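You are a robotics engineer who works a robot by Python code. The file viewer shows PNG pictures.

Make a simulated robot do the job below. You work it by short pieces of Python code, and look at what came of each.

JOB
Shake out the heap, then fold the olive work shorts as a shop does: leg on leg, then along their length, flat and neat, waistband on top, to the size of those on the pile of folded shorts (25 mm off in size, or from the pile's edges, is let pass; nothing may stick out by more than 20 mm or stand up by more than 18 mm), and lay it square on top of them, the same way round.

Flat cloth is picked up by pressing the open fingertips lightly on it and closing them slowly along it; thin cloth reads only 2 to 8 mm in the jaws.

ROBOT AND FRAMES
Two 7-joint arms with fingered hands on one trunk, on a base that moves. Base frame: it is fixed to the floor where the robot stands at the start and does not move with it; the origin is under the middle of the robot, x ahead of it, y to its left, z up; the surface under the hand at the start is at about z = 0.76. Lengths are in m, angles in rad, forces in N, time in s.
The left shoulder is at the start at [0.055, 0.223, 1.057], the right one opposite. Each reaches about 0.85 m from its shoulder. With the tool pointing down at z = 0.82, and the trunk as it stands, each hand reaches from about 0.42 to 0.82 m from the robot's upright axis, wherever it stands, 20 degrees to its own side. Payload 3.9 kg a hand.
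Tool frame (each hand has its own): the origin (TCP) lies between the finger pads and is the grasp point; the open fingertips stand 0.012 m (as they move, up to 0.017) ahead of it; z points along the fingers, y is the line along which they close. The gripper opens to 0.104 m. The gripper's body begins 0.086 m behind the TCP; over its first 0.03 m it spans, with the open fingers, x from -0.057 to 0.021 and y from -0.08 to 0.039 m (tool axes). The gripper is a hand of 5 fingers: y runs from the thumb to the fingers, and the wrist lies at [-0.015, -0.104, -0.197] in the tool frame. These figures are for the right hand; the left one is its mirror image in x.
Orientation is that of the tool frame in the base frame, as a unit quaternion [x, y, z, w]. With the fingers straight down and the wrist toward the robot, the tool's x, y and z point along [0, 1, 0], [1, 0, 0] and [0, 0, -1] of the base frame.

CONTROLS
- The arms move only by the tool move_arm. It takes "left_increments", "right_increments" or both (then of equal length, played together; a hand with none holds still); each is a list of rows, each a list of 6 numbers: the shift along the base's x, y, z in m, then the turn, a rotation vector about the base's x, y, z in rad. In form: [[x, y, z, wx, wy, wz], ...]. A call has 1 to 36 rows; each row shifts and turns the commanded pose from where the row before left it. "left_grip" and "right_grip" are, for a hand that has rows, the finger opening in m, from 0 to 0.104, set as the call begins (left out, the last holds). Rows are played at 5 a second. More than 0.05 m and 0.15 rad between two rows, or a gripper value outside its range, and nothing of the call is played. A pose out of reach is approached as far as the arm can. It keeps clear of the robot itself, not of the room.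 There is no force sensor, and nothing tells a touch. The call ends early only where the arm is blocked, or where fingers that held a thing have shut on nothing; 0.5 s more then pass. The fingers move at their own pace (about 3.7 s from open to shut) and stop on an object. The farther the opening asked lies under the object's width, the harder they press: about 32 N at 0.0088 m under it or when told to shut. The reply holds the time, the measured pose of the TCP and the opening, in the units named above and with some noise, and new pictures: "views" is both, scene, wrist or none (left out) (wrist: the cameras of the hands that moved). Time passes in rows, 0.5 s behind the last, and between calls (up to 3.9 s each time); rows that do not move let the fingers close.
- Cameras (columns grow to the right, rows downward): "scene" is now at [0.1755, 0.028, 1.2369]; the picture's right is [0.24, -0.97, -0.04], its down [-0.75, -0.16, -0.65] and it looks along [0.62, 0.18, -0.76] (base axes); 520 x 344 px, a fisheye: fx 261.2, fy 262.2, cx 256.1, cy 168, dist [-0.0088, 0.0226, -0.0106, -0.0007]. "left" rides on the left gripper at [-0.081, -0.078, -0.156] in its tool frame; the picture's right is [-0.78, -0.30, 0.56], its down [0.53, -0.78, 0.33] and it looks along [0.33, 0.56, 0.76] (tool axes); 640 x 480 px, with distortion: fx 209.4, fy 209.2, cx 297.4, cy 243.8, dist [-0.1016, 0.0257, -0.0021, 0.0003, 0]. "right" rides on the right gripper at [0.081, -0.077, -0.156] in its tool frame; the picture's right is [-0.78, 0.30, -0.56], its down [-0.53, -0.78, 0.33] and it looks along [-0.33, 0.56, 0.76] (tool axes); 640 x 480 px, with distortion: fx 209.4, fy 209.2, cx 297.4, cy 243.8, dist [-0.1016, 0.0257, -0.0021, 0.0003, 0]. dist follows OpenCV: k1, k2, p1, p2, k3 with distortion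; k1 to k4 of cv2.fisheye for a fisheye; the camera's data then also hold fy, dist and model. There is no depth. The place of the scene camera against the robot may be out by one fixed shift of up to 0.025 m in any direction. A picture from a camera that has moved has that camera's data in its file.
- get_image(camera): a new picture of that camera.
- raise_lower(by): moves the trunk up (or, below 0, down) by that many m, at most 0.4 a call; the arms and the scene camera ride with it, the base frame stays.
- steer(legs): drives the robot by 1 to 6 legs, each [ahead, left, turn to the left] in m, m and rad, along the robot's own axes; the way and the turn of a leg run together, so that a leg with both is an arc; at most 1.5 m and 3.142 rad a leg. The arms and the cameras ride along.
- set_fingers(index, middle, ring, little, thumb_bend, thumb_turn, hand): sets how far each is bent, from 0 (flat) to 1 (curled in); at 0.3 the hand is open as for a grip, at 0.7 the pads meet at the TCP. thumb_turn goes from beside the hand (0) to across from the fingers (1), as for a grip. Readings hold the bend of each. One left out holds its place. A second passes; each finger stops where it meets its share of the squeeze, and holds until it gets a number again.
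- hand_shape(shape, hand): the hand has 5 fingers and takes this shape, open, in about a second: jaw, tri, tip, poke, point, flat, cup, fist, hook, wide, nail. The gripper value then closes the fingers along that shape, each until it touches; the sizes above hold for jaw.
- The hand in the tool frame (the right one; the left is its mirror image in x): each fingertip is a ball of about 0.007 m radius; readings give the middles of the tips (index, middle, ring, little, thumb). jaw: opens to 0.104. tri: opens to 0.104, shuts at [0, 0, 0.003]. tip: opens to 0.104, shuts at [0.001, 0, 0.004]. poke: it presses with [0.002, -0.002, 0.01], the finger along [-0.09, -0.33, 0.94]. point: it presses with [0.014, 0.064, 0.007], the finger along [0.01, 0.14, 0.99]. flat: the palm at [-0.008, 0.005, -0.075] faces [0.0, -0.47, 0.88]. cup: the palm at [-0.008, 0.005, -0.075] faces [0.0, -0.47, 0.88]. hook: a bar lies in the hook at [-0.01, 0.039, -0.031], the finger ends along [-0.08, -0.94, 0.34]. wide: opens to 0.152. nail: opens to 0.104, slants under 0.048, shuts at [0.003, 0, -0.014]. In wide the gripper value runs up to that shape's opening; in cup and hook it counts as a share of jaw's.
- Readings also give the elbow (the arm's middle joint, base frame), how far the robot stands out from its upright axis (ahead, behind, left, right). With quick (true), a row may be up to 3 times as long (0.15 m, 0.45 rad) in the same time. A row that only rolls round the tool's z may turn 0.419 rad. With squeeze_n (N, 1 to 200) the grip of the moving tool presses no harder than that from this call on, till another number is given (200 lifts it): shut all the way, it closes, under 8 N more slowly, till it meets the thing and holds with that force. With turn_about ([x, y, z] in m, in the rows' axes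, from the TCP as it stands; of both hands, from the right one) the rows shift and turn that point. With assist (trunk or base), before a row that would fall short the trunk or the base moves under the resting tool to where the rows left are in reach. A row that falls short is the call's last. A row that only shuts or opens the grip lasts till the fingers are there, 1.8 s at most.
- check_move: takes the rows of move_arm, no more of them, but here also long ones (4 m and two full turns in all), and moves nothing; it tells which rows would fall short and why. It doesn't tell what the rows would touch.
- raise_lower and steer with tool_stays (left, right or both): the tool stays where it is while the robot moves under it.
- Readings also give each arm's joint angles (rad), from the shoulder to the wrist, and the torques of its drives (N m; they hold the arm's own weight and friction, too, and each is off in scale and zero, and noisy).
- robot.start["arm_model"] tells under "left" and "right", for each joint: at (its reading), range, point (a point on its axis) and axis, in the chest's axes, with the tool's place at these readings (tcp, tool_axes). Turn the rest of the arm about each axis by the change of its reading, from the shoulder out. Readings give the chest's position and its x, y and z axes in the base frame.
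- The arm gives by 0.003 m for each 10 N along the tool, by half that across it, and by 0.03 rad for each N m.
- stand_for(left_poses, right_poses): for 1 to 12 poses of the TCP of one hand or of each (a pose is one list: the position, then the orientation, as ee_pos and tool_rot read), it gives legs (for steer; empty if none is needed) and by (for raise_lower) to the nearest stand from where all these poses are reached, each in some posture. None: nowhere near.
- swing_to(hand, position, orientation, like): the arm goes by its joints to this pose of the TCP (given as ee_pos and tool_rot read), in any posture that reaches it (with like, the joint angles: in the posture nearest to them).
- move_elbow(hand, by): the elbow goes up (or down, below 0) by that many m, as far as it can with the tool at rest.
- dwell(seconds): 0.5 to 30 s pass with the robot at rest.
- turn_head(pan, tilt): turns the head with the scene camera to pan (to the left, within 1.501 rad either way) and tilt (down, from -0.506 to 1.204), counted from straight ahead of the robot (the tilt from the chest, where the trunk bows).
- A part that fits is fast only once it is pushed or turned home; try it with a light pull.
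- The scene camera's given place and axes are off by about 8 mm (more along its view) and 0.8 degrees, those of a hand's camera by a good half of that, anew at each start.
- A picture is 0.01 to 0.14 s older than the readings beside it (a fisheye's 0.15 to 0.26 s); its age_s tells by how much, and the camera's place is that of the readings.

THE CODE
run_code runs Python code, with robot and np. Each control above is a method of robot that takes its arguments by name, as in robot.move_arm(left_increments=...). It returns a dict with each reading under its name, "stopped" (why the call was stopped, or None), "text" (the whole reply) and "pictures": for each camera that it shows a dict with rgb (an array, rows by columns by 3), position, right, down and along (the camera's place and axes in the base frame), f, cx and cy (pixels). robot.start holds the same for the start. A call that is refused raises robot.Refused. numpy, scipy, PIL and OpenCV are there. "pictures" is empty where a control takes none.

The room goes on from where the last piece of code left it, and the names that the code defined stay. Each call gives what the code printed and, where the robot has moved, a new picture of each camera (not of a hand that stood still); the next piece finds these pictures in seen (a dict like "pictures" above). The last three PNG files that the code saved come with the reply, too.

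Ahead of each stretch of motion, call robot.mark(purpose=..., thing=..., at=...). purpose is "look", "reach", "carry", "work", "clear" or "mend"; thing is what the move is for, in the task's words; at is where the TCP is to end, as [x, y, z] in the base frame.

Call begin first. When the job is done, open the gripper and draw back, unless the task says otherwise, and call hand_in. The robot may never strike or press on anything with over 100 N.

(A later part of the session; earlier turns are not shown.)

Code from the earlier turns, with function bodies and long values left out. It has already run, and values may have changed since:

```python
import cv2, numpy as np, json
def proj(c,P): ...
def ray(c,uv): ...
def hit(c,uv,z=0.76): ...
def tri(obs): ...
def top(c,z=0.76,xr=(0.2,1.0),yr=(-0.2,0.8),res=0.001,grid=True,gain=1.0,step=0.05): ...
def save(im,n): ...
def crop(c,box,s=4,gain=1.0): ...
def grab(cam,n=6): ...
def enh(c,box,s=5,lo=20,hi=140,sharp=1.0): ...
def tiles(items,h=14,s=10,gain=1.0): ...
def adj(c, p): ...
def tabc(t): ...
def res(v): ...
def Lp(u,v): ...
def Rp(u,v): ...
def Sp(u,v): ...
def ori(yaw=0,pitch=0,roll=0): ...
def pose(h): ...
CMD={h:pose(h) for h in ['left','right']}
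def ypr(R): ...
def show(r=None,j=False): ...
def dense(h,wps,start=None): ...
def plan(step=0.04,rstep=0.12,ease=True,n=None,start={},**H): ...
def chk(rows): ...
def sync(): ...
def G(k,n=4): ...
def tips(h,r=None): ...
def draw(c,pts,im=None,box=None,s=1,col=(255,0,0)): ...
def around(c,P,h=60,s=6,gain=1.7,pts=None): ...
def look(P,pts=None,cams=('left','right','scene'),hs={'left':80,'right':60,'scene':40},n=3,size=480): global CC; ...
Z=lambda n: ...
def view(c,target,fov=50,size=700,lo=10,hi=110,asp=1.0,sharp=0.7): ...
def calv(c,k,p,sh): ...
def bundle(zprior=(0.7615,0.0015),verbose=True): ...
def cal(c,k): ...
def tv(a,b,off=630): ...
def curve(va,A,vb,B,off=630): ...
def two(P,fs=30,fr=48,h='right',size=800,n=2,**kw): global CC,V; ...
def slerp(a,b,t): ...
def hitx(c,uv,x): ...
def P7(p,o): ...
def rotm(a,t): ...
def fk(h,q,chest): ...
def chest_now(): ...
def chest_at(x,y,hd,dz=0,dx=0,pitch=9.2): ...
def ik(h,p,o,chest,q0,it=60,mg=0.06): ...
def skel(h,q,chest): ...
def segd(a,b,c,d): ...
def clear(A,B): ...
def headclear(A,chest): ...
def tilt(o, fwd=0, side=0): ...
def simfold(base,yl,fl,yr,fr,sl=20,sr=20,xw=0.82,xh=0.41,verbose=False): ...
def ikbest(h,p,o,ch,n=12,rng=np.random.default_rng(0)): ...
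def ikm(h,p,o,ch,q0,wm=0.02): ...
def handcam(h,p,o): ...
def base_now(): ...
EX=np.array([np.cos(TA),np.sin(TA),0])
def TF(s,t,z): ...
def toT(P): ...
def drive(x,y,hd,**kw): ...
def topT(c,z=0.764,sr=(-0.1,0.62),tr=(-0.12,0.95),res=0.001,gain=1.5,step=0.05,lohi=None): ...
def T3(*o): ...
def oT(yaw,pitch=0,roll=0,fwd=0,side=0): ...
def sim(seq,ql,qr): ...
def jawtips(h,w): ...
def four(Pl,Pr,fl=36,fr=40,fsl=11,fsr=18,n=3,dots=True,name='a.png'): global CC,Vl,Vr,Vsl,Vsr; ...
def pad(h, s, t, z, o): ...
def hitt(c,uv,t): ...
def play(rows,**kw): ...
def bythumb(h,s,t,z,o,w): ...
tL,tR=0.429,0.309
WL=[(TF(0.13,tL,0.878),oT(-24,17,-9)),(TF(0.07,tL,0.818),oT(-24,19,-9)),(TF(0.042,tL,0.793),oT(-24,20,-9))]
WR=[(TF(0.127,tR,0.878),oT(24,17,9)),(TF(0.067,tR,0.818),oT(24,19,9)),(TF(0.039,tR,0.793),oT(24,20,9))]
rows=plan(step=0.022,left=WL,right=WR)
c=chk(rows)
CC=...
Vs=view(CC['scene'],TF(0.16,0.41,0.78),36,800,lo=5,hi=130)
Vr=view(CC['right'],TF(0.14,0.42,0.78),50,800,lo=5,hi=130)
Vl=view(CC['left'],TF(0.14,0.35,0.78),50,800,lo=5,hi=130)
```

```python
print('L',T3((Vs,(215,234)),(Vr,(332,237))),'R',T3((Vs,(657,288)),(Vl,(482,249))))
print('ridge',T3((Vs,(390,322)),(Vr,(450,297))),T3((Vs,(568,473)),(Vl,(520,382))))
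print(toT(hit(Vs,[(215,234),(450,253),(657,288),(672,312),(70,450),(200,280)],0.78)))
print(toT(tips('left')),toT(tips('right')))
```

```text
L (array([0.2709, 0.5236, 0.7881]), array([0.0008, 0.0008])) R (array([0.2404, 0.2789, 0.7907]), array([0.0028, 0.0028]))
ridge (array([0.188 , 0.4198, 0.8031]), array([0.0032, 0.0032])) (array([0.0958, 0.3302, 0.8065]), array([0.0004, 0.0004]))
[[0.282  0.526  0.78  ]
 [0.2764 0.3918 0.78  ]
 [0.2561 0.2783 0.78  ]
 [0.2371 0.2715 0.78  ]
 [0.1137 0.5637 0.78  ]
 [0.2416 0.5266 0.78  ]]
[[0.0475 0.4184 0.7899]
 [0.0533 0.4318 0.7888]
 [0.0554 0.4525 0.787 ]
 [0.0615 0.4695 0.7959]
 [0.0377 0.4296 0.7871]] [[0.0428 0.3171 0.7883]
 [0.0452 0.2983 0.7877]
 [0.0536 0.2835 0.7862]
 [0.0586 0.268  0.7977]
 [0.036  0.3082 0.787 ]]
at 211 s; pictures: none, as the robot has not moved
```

```python
rows=plan(step=0.008,left=[(TF(0.010,tL+0.005,0.787),oT(-24,20,-8))],right=[(TF(0.011,tR-0.002,0.787),oT(24,20,8))]); c=chk(rows)
if 'every row' in c['text']:
    r=play(rows); show()
    CC={k:G(k,4) for k in ('scene','left','right')}
    Vs=view(CC['scene'],TF(0.16,0.41,0.78),36,800,lo=5,hi=130); Vr=view(CC['right'],TF(0.14,0.42,0.78),50,800,lo=5,hi=130); Vl=view(CC['left'],TF(0.14,0.35,0.78),50,800,lo=5,hi=130)
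    save(np.hstack([Vs['rgb'],topT(CC['scene'],tr=(0.22,0.62),sr=(-0.05,0.35),res=0.0005,z=0.785,lohi=(5,130),gain=1.1)[:800]]),'a.png'); save(np.hstack([Vr['rgb'],Vl['rgb']]),'b.png')
```

```text
every row is in reach
left fingertips at the last pose, as now bent (base frame): [[0.368, 0.3, 0.784], [0.375, 0.313, 0.783], [0.378, 0.334, 0.781], [0.385, 0.35, 0.791], [0.358, 0.311, 0.781]]
right fingertips at the last pose, as now bent (base frame): [[0.361, 0.192, 0.783], [0.363, 0.173, 0.781], [0.37, 0.158, 0.781], [0.374, 0.143, 0.792], [0.353, 0.183, 0.781]]
t 212.6 stopped None base [-0.084, 0.2739, -0.066] chest [-0.065, 0.2729, 1.064]
left [0.3651, 0.3093, 0.7856] [-27.3  19.8  -7.9] w 0.0 err [ 1.6 -1.7 -1.4]
right [0.3588, 0.1842, 0.7854] [20.7 19.5  8. ] w 0.0 err [ 1.7  0.1 -1.6]
at 213 s; pictures: scene, right, left, a.png, b.png
```

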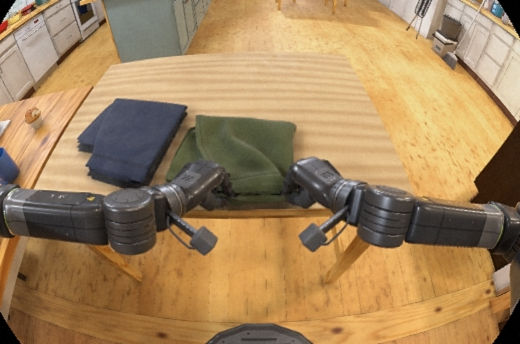

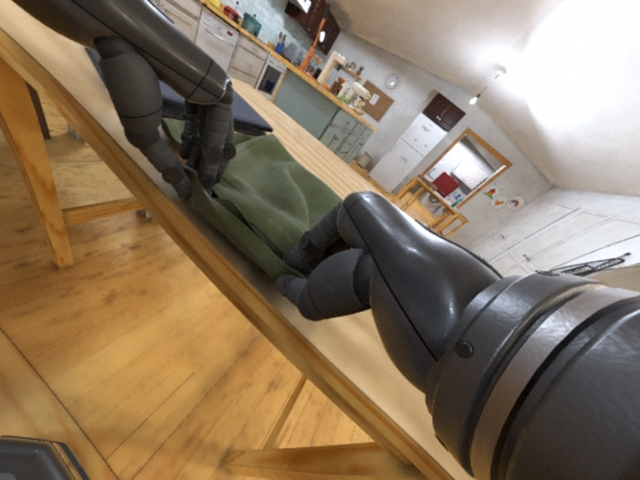

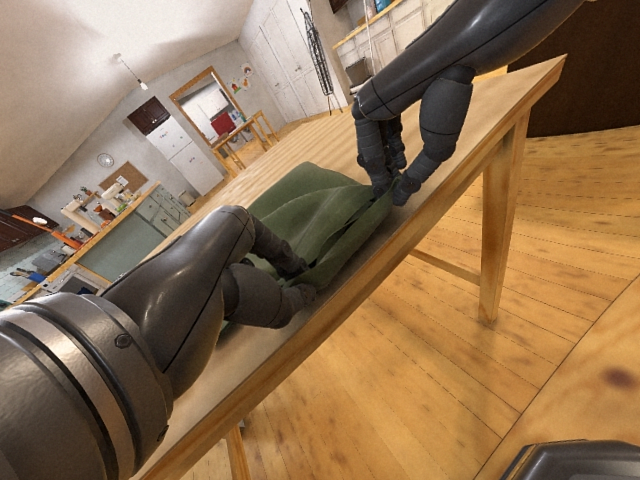

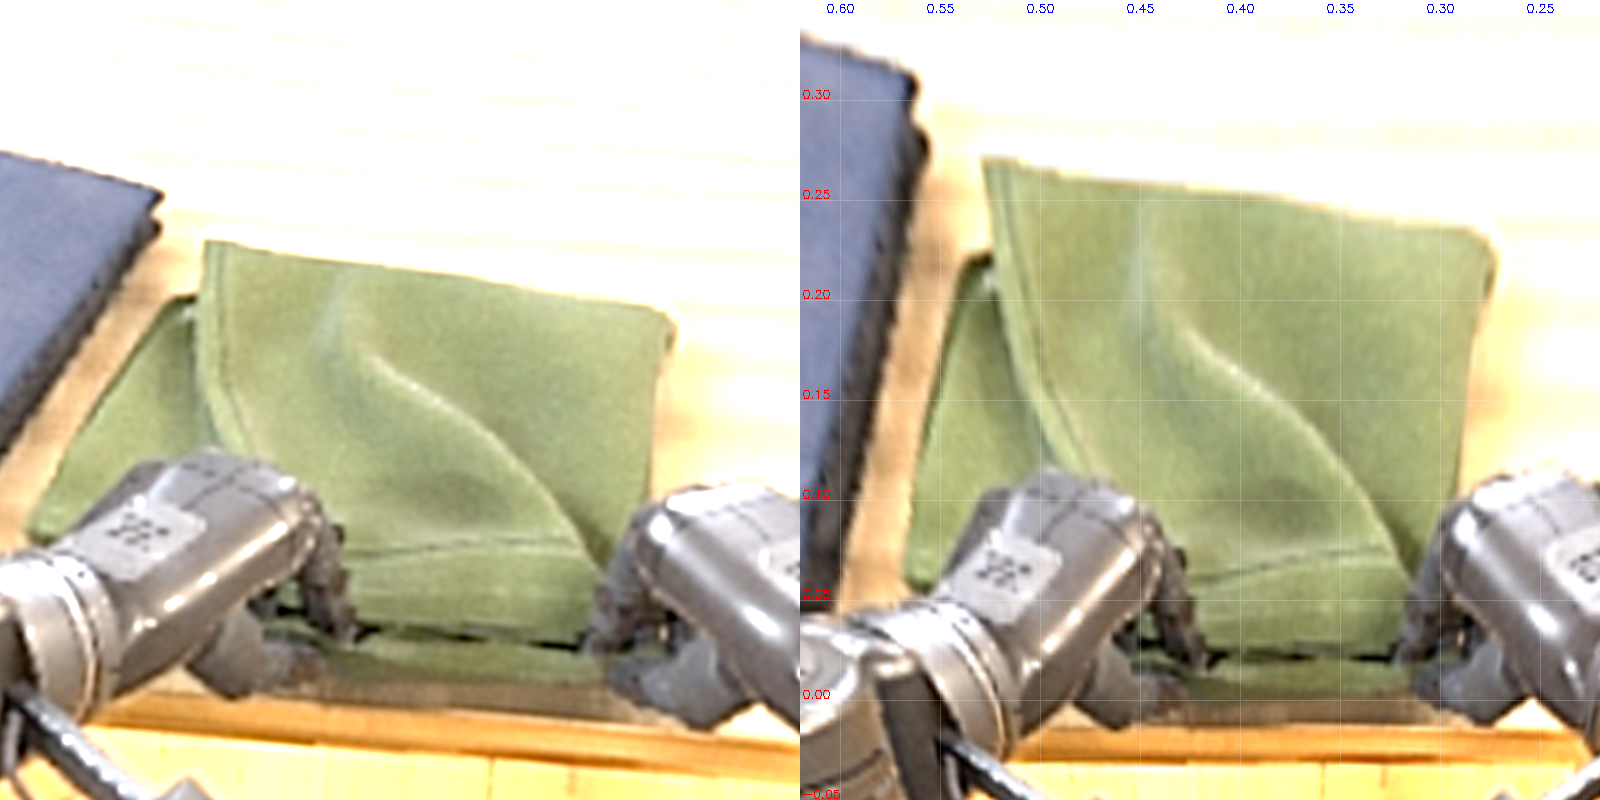

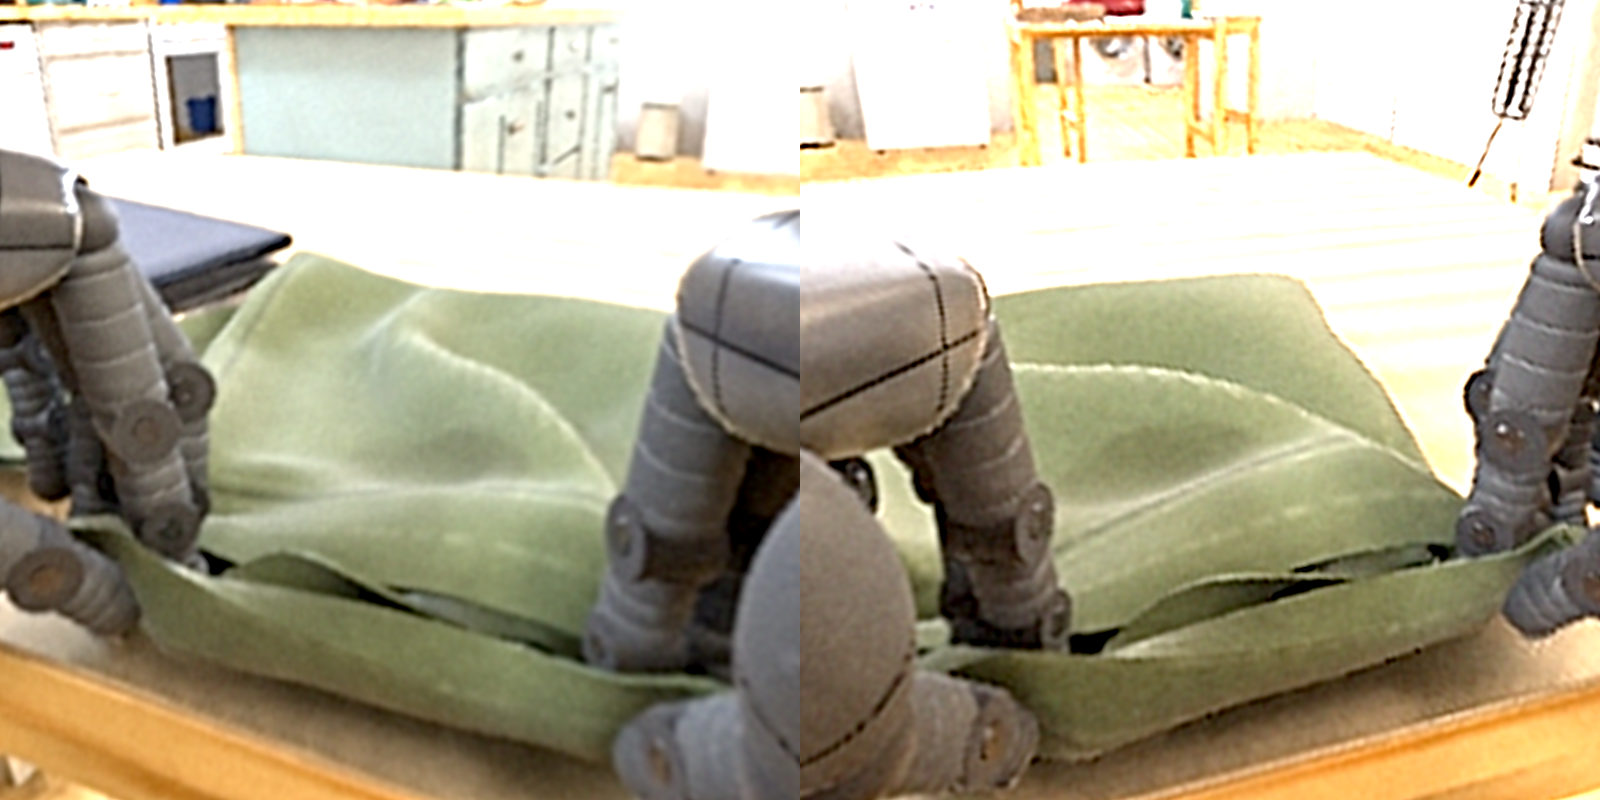

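```python
a_=plan(n=4,ease=False,left=[(TF(-0.002,tL+0.010,0.789),)],right=[(TF(-0.001,tR-0.007,0.789),)])
st={'left':(TF(-0.002,tL+0.010,0.789),CMD['left'][1]),'right':(TF(-0.001,tR-0.007,0.789),CMD['right'][1])}
b_=plan(step=0.025,start=st,left=[(TF(-0.003,tL+0.014,0.83),),(TF(0.02,0.49,0.90),oT(-28,5,-9))],right=[(TF(-0.002,tR-0.012,0.83),),(TF(0.02,0.24,0.90),oT(30,5,9))])
rows={h:np.vstack([a_[h],b_[h]]) for h in a_}; c=chk(rows)
if 'every row' in c['text']:
    robot.mark(purpose='clear',thing='olive shorts, folded',at=list(map(float,TF(0.02,0.24,0.90))))
    r=play(rows,left_grip=0.035,right_grip=0.035); show()
    CC={k:G(k,6) for k in ('scene','left','right')}
    save(np.hstack([topT(CC[k],tr=(0.22,0.62),sr=(-0.06,0.32),res=0.0008,z=0.775,lohi=(5,130),gain=1.1) for k in ('scene','right','left')]),'a.png')
    Vr=view(CC['right'],TF(0.11,0.41,0.775),62,800,lo=5,hi=130); Vl=view(CC['left'],TF(0.11,0.39,0.775),62,800,lo=5,hi=130)
    save(np.hstack([Vr['rgb'],Vl['rgb']]),'b.png')
```

```text
every row is in reach
left fingertips at the last pose, as now bent (base frame): [[0.381, 0.355, 0.895], [0.387, 0.368, 0.894], [0.392, 0.389, 0.894], [0.403, 0.403, 0.904], [0.371, 0.368, 0.896]]
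right fingertips at the last pose, as now bent (base frame): [[0.364, 0.124, 0.894], [0.368, 0.106, 0.894], [0.376, 0.091, 0.893], [0.384, 0.078, 0.904], [0.357, 0.115, 0.896]]
t 215.6 stopped None base [-0.084, 0.2739, -0.066] chest [-0.0651, 0.2729, 1.0643]
left [0.3786, 0.3657, 0.8983] [-31.2   5.   -9.3] w 0.0362 err [ 1.8 -0.6 -1.7]
right [0.3636, 0.1151, 0.8984] [26.3  4.8  8.8] w 0.0355 err [ 1.4 -1.6 -1.6]
at 216 s; pictures: scene, right, left, a.png, b.png
```

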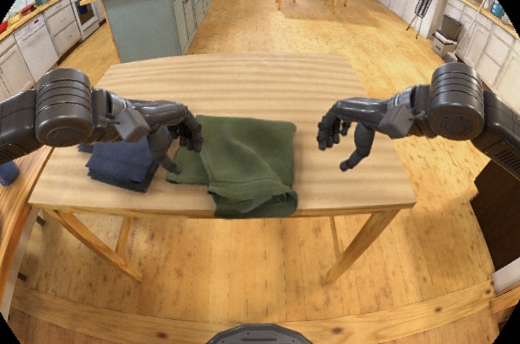

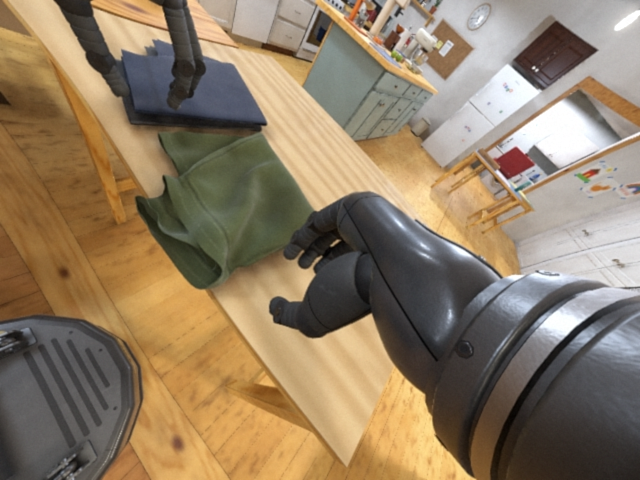

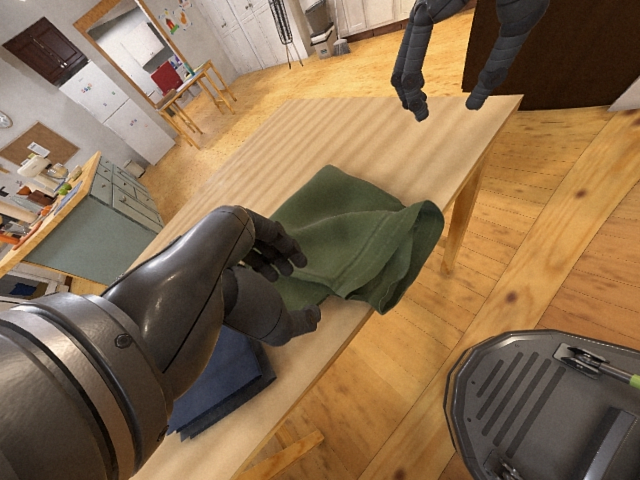

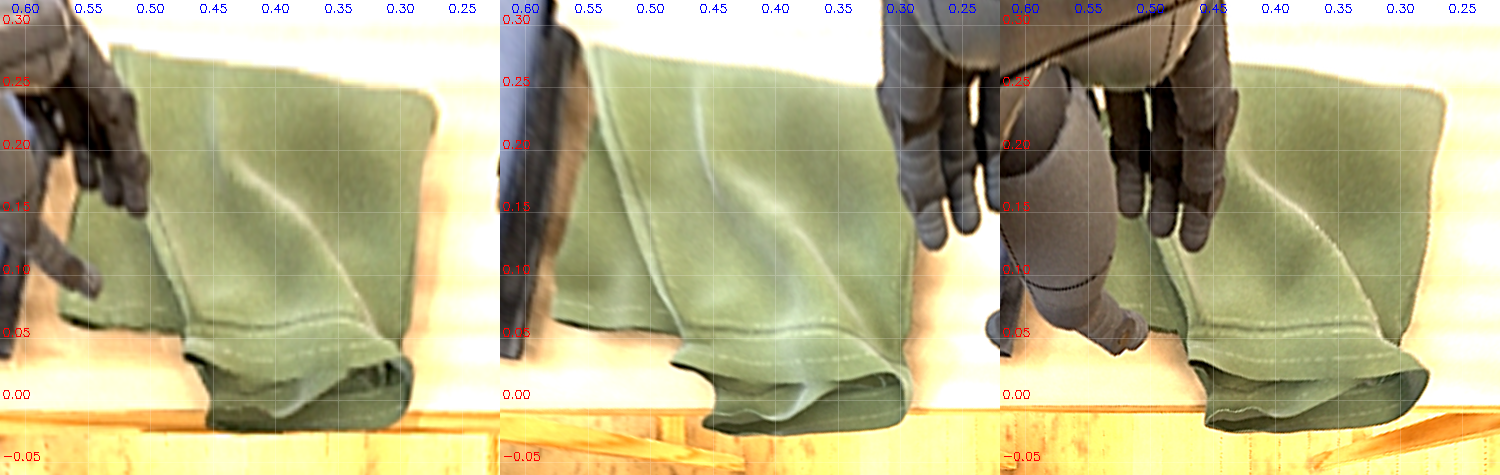

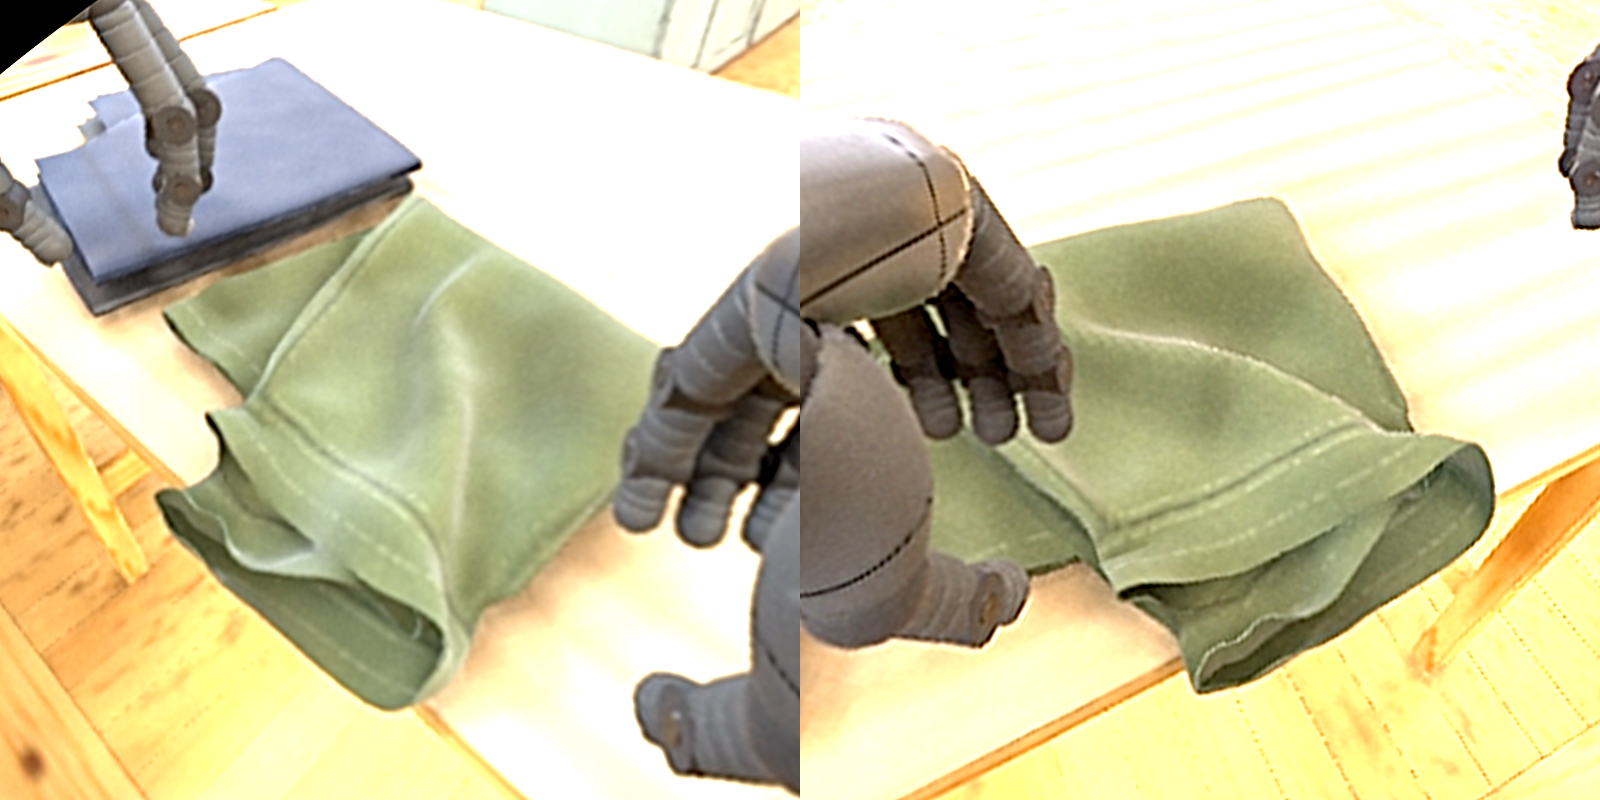

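```python
C4=dict(CC)
Vr=view(CC['right'],TF(0.02,0.385,0.78),40,900,lo=5,hi=120); Vl=view(CC['left'],TF(0.02,0.385,0.78),44,900,lo=5,hi=120); Vs=view(CC['scene'],TF(0.02,0.385,0.78),22,900,lo=5,hi=120)
save(Vr['rgb'],'a.png'); save(Vl['rgb'],'b.png'); save(Vs['rgb'],'c.png')
```

```text
at 216 s; pictures: a.png, b.png, c.png
```

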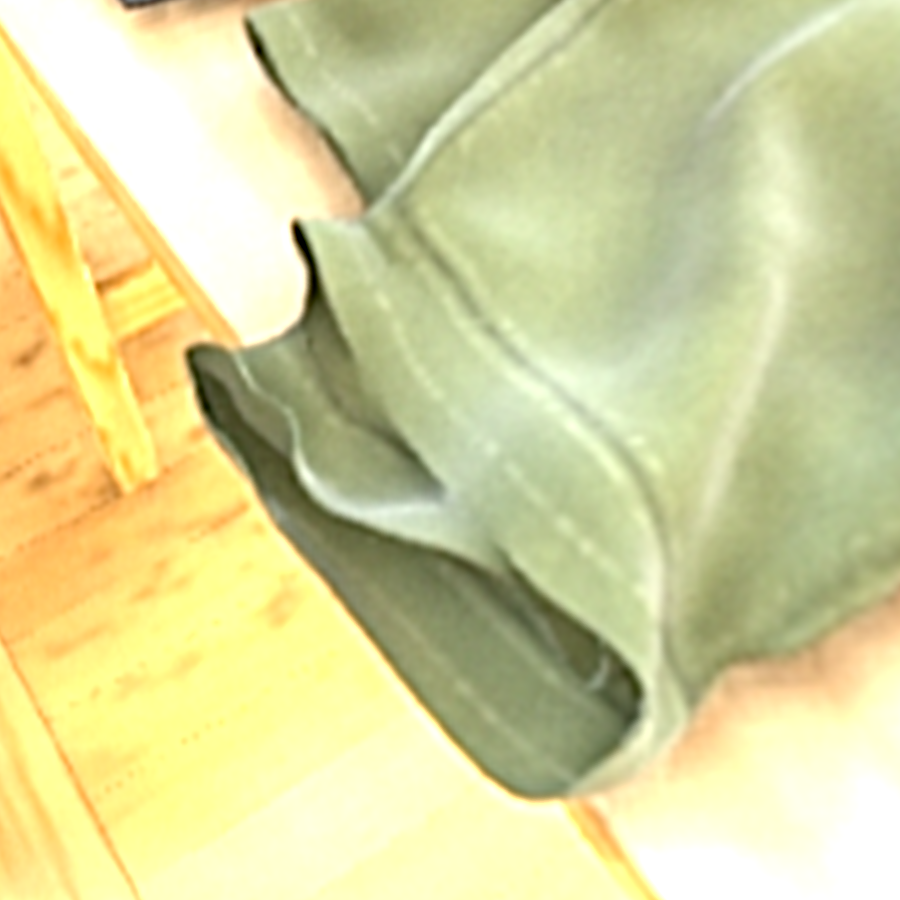

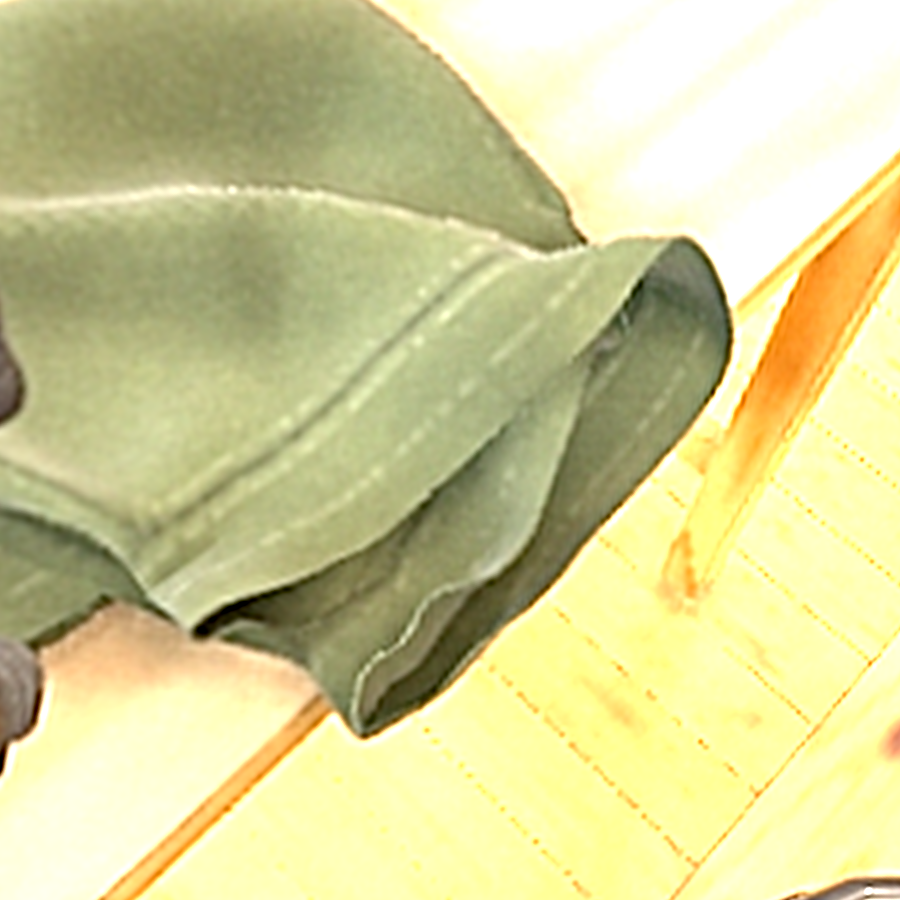

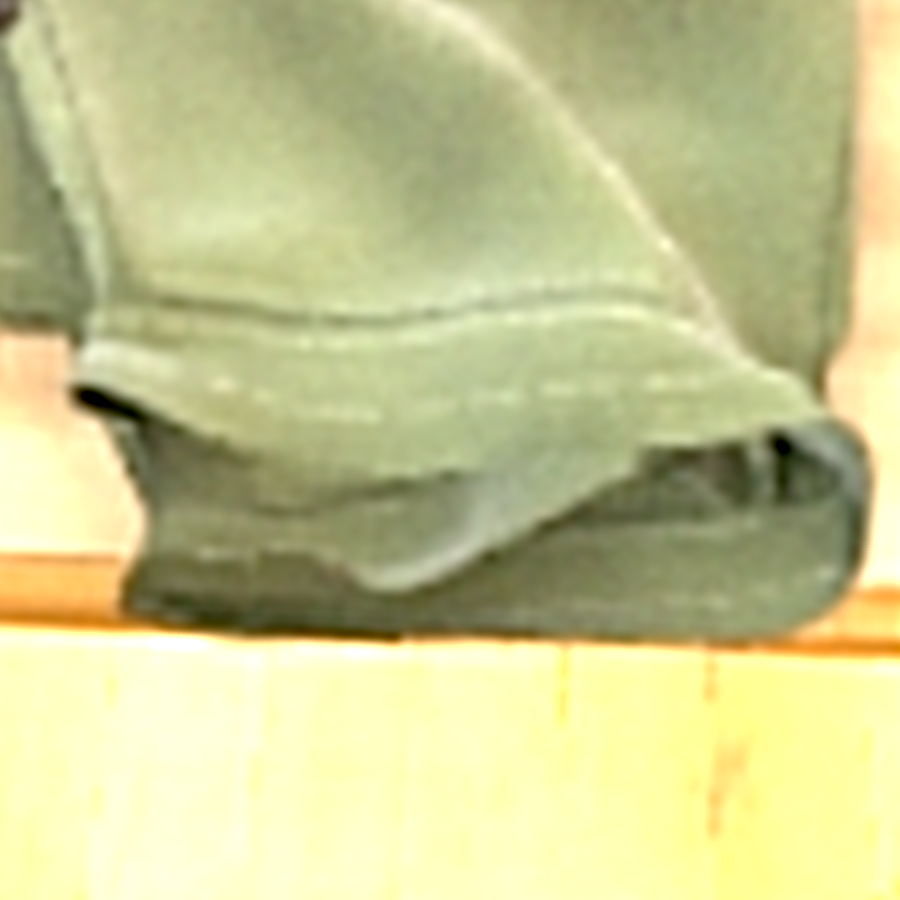

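```python
import inspect
show()
```

```text
t 215.6 stopped None base [-0.084, 0.2739, -0.066] chest [-0.0651, 0.2729, 1.0643]
left [0.3786, 0.3657, 0.8983] [-31.2   5.   -9.3] w 0.0362 err [ 1.8 -0.6 -1.7]
right [0.3636, 0.1151, 0.8984] [26.3  4.8  8.8] w 0.0355 err [ 1.4 -1.6 -1.6]
at 216 s; pictures: none, as the robot has not moved
```

```python
CC={k:G(k,6) for k in ('scene','left','right')}
P=TF(0.03,0.40,0.78)
Vr=view(CC['right'],P,50,900,lo=5,hi=140); Vl=view(CC['left'],P,60,900,lo=5,hi=130); Vs=view(CC['scene'],P,28,900,lo=5,hi=140)
save(Vr['rgb'],'a.png'); save(Vl['rgb'],'b.png'); save(Vs['rgb'],'c.png')
```

```text
at 216 s; pictures: a.png, b.png, c.png
```

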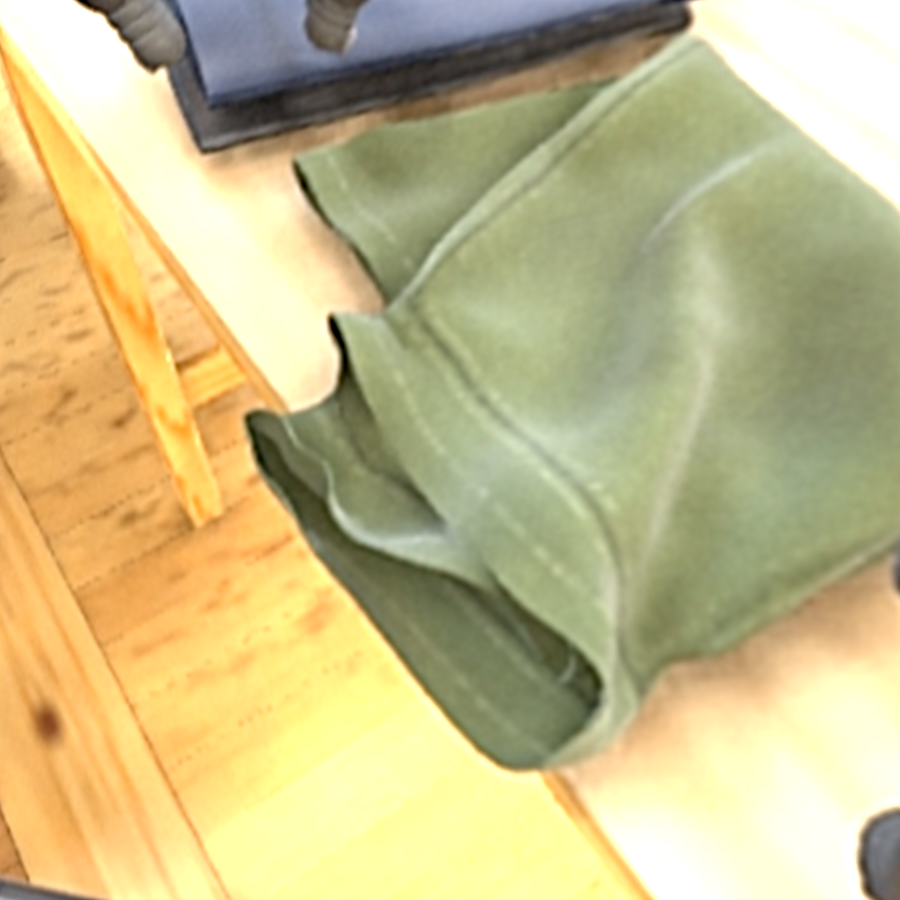

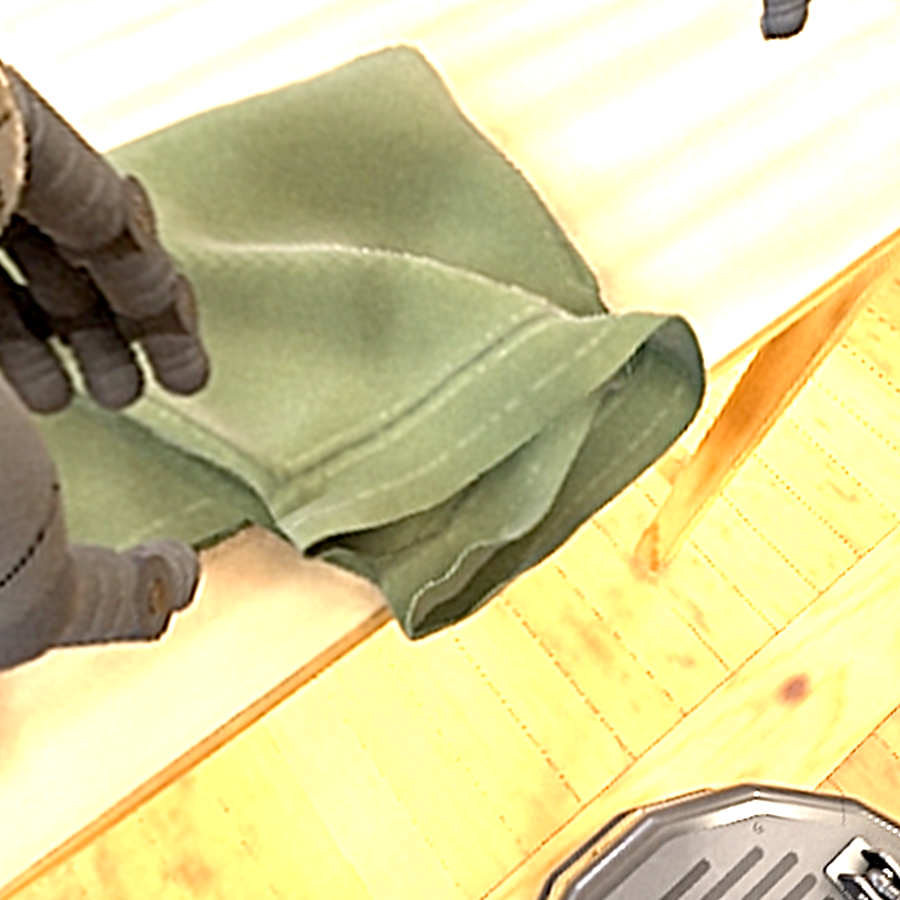

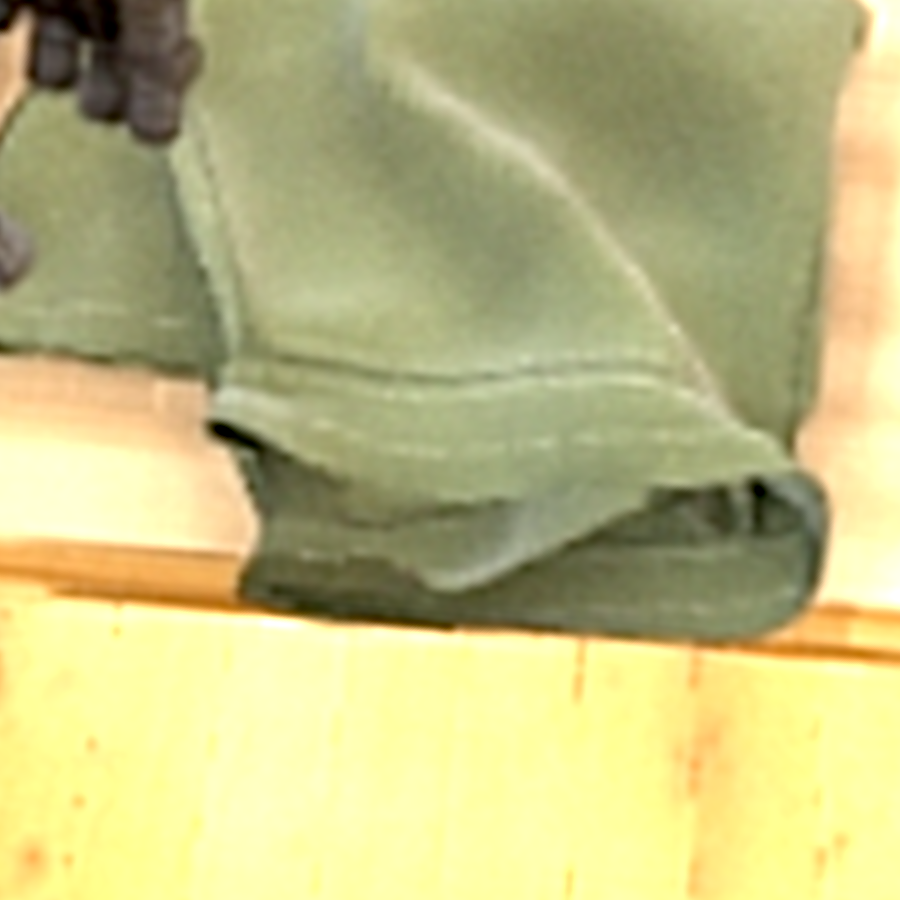

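```python
print('outer',T3((Vr,(333,317)),(Vl,(303,550)),(Vs,(210,425))))
print('outer r l',T3((Vr,(333,317)),(Vl,(303,550))))
print('inner',T3((Vr,(247,413)),(Vl,(412,637)),(Vs,(243,595))))
print('inner r l',T3((Vr,(247,413)),(Vl,(412,637))))
print('band seam left',T3((Vr,(410,308)),(Vl,(275,478)),(Vs,(245,352))))
print('band seam right',T3((Vr,(622,600)),(Vl,(545,312)),(Vs,(680,372))))
print('bump',T3((Vr,(335,515)),(Vl,(520,535)),(Vs,(450,588))))
print('cross',T3((Vr,(490,575)),(Vl,(545,425)),(Vs,(600,487))))
print('loop',T3((Vr,(598,680)),(Vl,(668,322)),(Vs,(770,478))))
print('inner ctr seam',T3((Vr,(568,672)),(Vl,(628,372)),(Vs,(745,515))))
im=topT(CC['scene'],z=0.78,sr=(-0.08,0.42),tr=(0.2,0.95),res=0.0008,lohi=(5,150),gain=1)
save(im,'a.png')
```

```text
outer (array([0.0254, 0.4693, 0.7903]), array([0.001 , 0.0008, 0.0004]))
outer r l (array([0.0254, 0.4695, 0.79  ]), array([0.0009, 0.0009]))
inner (array([-0.0208,  0.4549,  0.7778]), array([0.0011, 0.001 , 0.0019]))
inner r l (array([-0.0205,  0.4558,  0.7785]), array([0.0002, 0.0002]))
band seam left (array([0.0564, 0.4629, 0.7849]), array([0.0029, 0.0028, 0.0012]))
band seam right (array([0.0533, 0.3284, 0.7818]), array([0.0125, 0.0036, 0.0096]))
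bump (array([-0.0153,  0.3988,  0.779 ]), array([0.0017, 0.0021, 0.0028]))
cross (array([0.0193, 0.3568, 0.7729]), array([0.004 , 0.0027, 0.0054]))
loop (array([0.0136, 0.3045, 0.8   ]), array([0.0043, 0.0023, 0.0058]))
inner ctr seam (array([0.0161, 0.3143, 0.7747]), array([0.0013, 0.0012, 0.0022]))
at 216 s; pictures: a.png
```

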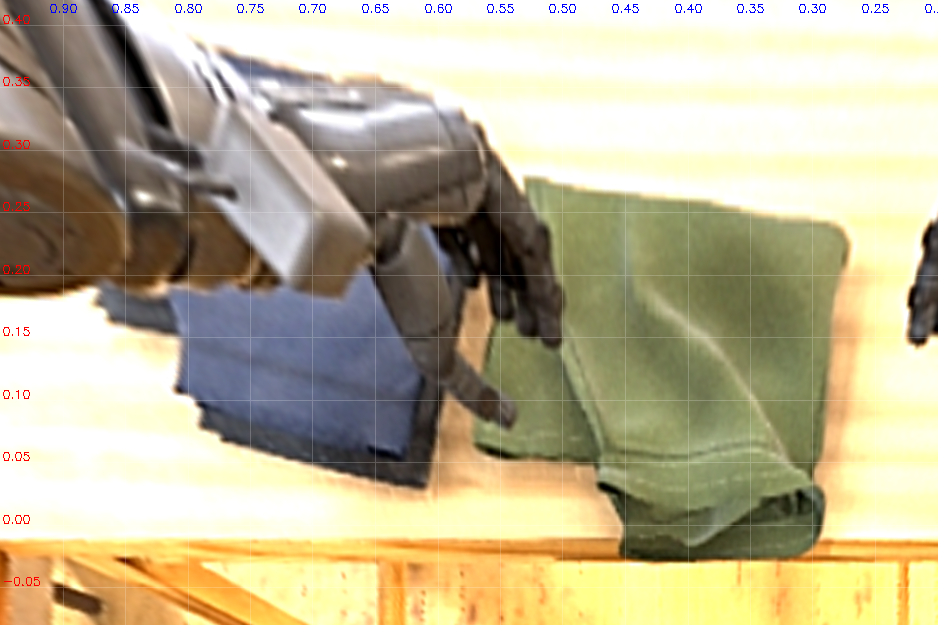

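```python
CC={k:G(k,14) for k in ('scene','left','right')}
P=TF(0.01,0.38,0.78)
Vr=view(CC['right'],P,30,900,lo=2,hi=100); Vl=view(CC['left'],P,38,900,lo=2,hi=85); Vs=view(CC['scene'],P,22,700,lo=5,hi=110,asp=1.3)
save(Vr['rgb'],'a.png'); save(Vl['rgb'],'b.png'); save(Vs['rgb'],'c.png')
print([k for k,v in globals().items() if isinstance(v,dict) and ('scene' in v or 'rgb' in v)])
```

```text
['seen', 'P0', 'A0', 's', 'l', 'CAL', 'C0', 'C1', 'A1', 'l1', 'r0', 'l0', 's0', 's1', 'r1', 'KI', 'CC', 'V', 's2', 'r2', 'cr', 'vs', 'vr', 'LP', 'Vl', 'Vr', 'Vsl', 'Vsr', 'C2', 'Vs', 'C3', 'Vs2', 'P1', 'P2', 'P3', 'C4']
at 216 s; pictures: a.png, b.png, c.png
```

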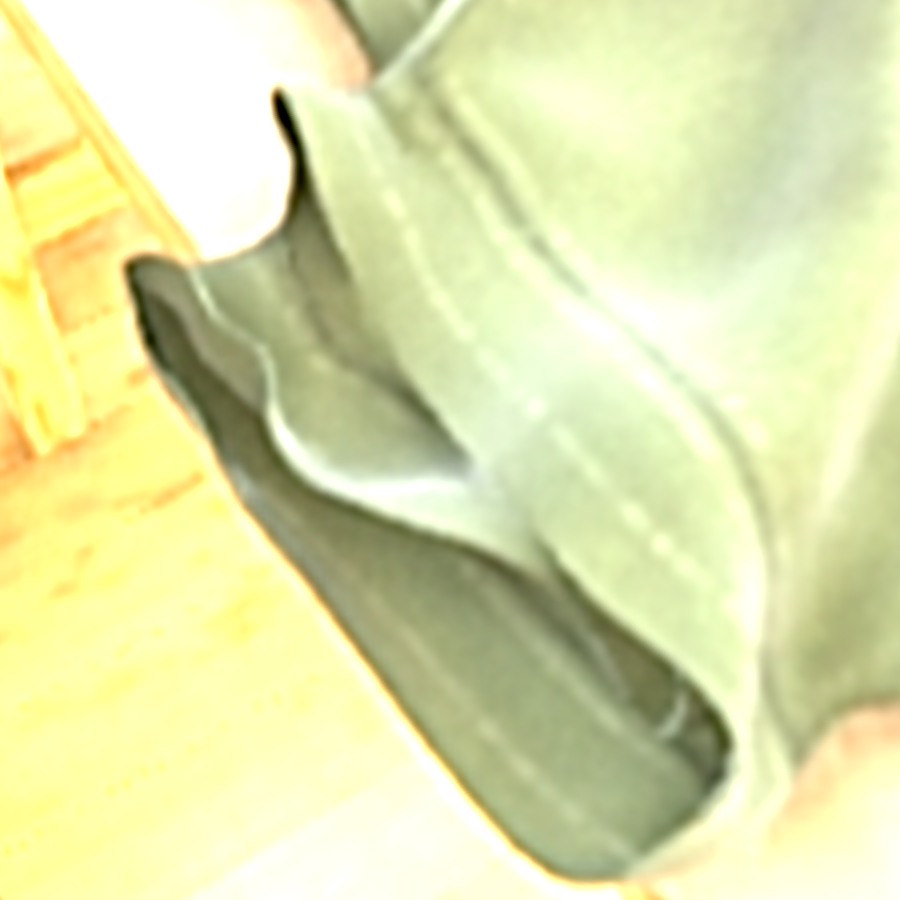

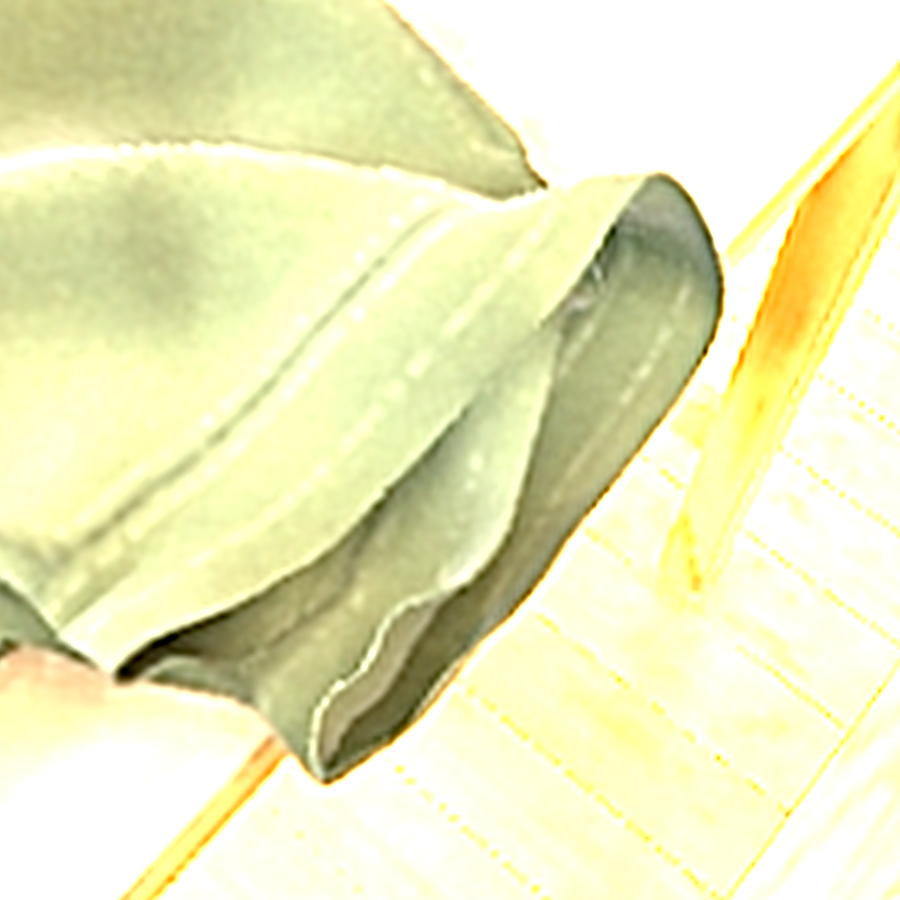

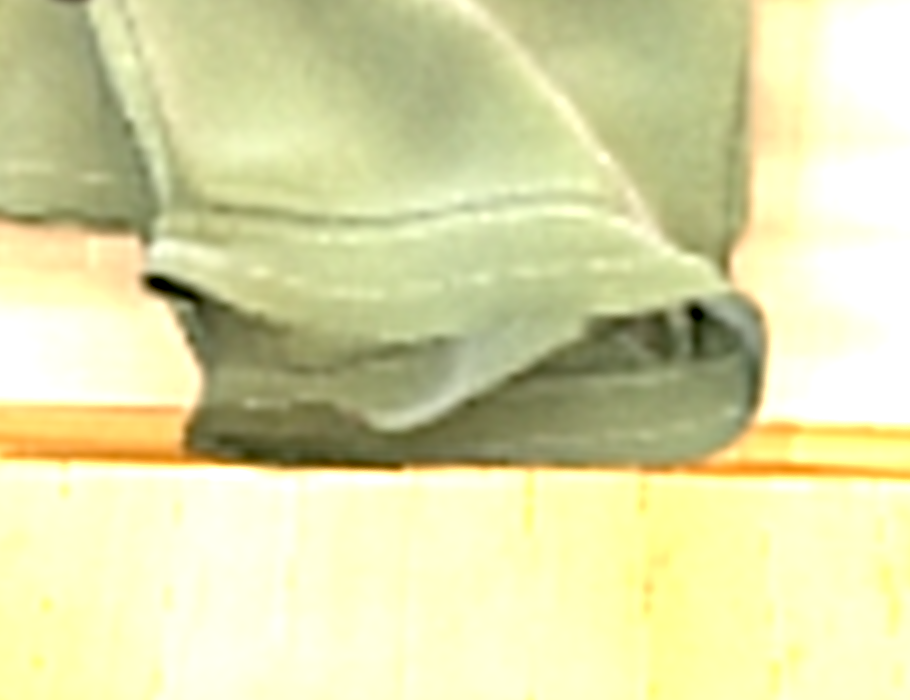

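```python
def dens(p,n=200):
    p=np.array(p,float); d=np.r_[0,np.cumsum(np.linalg.norm(np.diff(p,axis=0),axis=1))]
    u=np.linspace(0,d[-1],n); return np.stack([np.interp(u,d,p[:,i]) for i in range(2)],1)
def curve3(VA,pa,others,zs=np.arange(0.755,0.83,0.0005)):
    for p in pa:
        Pz=np.array([hit(VA,[p],z)[0] for z in zs]); cost=0; cs=[]
        for Vb,pb in others:
            uv=proj(Vb,Pz); D=dens(pb); d=np.linalg.norm(uv[:,None]-D[None],axis=2).min(1)*np.linalg.norm(Pz-Vb['position'],axis=1)/Vb['f']
            cost=cost+d**2; cs.append(d)
        i=cost.argmin(); print(p,toT(Pz[i]).round(3),[round(c[i]*1000,1) for c in cs])
L3r=[(128,265),(190,268),(215,315),(262,350),(272,420),(310,480),(380,510),(470,545),(540,580),(590,640),(630,700)]
L3l=[(328,780),(315,720),(345,680),(385,620),(440,595),(490,560),(520,500),(545,400),(560,340),(590,290)]
L3s=[(187,442),(215,405),(260,402),(330,402),(370,425),(400,428),(480,390),(540,355),(590,325),(660,330)]
print('L3'); curve3(Vl,L3l,[(Vr,L3r),(Vs,L3s)])
L1r=[(280,92),(310,170),(360,290),(420,395),(470,465),(540,535),(600,605),(680,665),(730,730),(725,780),(680,830),(625,878)]
L1l=[(118,675),(170,638),(260,595),(350,535),(430,445),(540,325),(610,230),(655,178),(700,210),(722,290)]
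L1s=[(145,272),(210,290),(300,330),(380,340),(470,328),(590,318),(690,298),(730,295),(765,335),(755,410)]
print('L1'); curve3(Vl,L1l,[(Vr,L1r),(Vs,L1s)])
L4r=[(128,265),(150,350),(230,480),(330,610),(430,750),(520,855),(580,882),(625,878)]
L4l=[(328,780),(410,725),(490,630),(570,535),(650,445),(705,355),(722,290)]
L4s=[(187,442),(250,458),(400,465),(560,465),(690,460),(755,410)]
print('L4'); curve3(Vl,L4l,[(Vr,L4r),(Vs,L4s)])
print('seam',T3((Vr,(680,718)),(Vl,(600,275)),(Vs,(685,335))))
```

```text
L3
(328, 780) [-0.021  0.455  0.777] [np.float64(0.1), np.float64(1.0)]
(315, 720) [-0.01   0.448  0.778] [np.float64(1.2), np.float64(0.3)]
(345, 680) [-0.01   0.438  0.784] [np.float64(2.6), np.float64(1.0)]
(385, 620) [-0.006  0.421  0.778] [np.float64(2.3), np.float64(0.9)]
(440, 595) [-0.013  0.41   0.784] [np.float64(0.2), np.float64(0.1)]
(490, 560) [-0.015  0.394  0.777] [np.float64(0.6), np.float64(0.2)]
(520, 500) [-0.012  0.381  0.783] [np.float64(1.0), np.float64(1.5)]
(545, 400) [-0.002  0.36   0.79 ] [np.float64(1.3), np.float64(1.3)]
(560, 340) [0.005 0.346 0.793] [np.float64(2.1), np.float64(2.1)]
(590, 290) [0.007 0.333 0.798] [np.float64(3.2), np.float64(0.5)]
L1
(118, 675) [0.025 0.469 0.791] [np.float64(1.1), np.float64(2.3)]
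(170, 638) [0.02  0.457 0.798] [np.float64(0.3), np.float64(0.1)]
(260, 595) [0.017 0.436 0.784] [np.float64(0.5), np.float64(1.4)]
(350, 535) [0.012 0.412 0.782] [np.float64(1.0), np.float64(0.4)]
(430, 445) [0.013 0.384 0.785] [np.float64(2.6), np.float64(0.1)]
(540, 325) [0.01  0.348 0.796] [np.float64(1.5), np.float64(0.5)]
(610, 230) [0.012 0.319 0.802] [np.float64(1.7), np.float64(1.1)]
(655, 178) [0.01  0.306 0.811] [np.float64(1.2), np.float64(0.2)]
(700, 210) [0.002 0.294 0.793] [np.float64(0.3), np.float64(0.5)]
(722, 290) [-0.011  0.296  0.773] [np.float64(2.4), np.float64(6.3)]
L4
(328, 780) [-0.021  0.455  0.777] [np.float64(0.5), np.float64(1.1)]
(410, 725) [-0.027  0.436  0.78 ] [np.float64(0.1), np.float64(0.2)]
(490, 630) [-0.025  0.407  0.776] [np.float64(2.7), np.float64(0.1)]
(570, 535) [-0.024  0.376  0.772] [np.float64(2.1), np.float64(0.3)]
(650, 445) [-0.024  0.346  0.776] [np.float64(0.9), np.float64(0.0)]
(705, 355) [-0.018  0.312  0.767] [np.float64(2.7), np.float64(0.7)]
(722, 290) [-0.011  0.298  0.775] [np.float64(1.5), np.float64(2.3)]
seam (array([0.0164, 0.3138, 0.776 ]), array([0.0009, 0.0017, 0.0023]))
at 216 s; pictures: none, as the robot has not moved
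```

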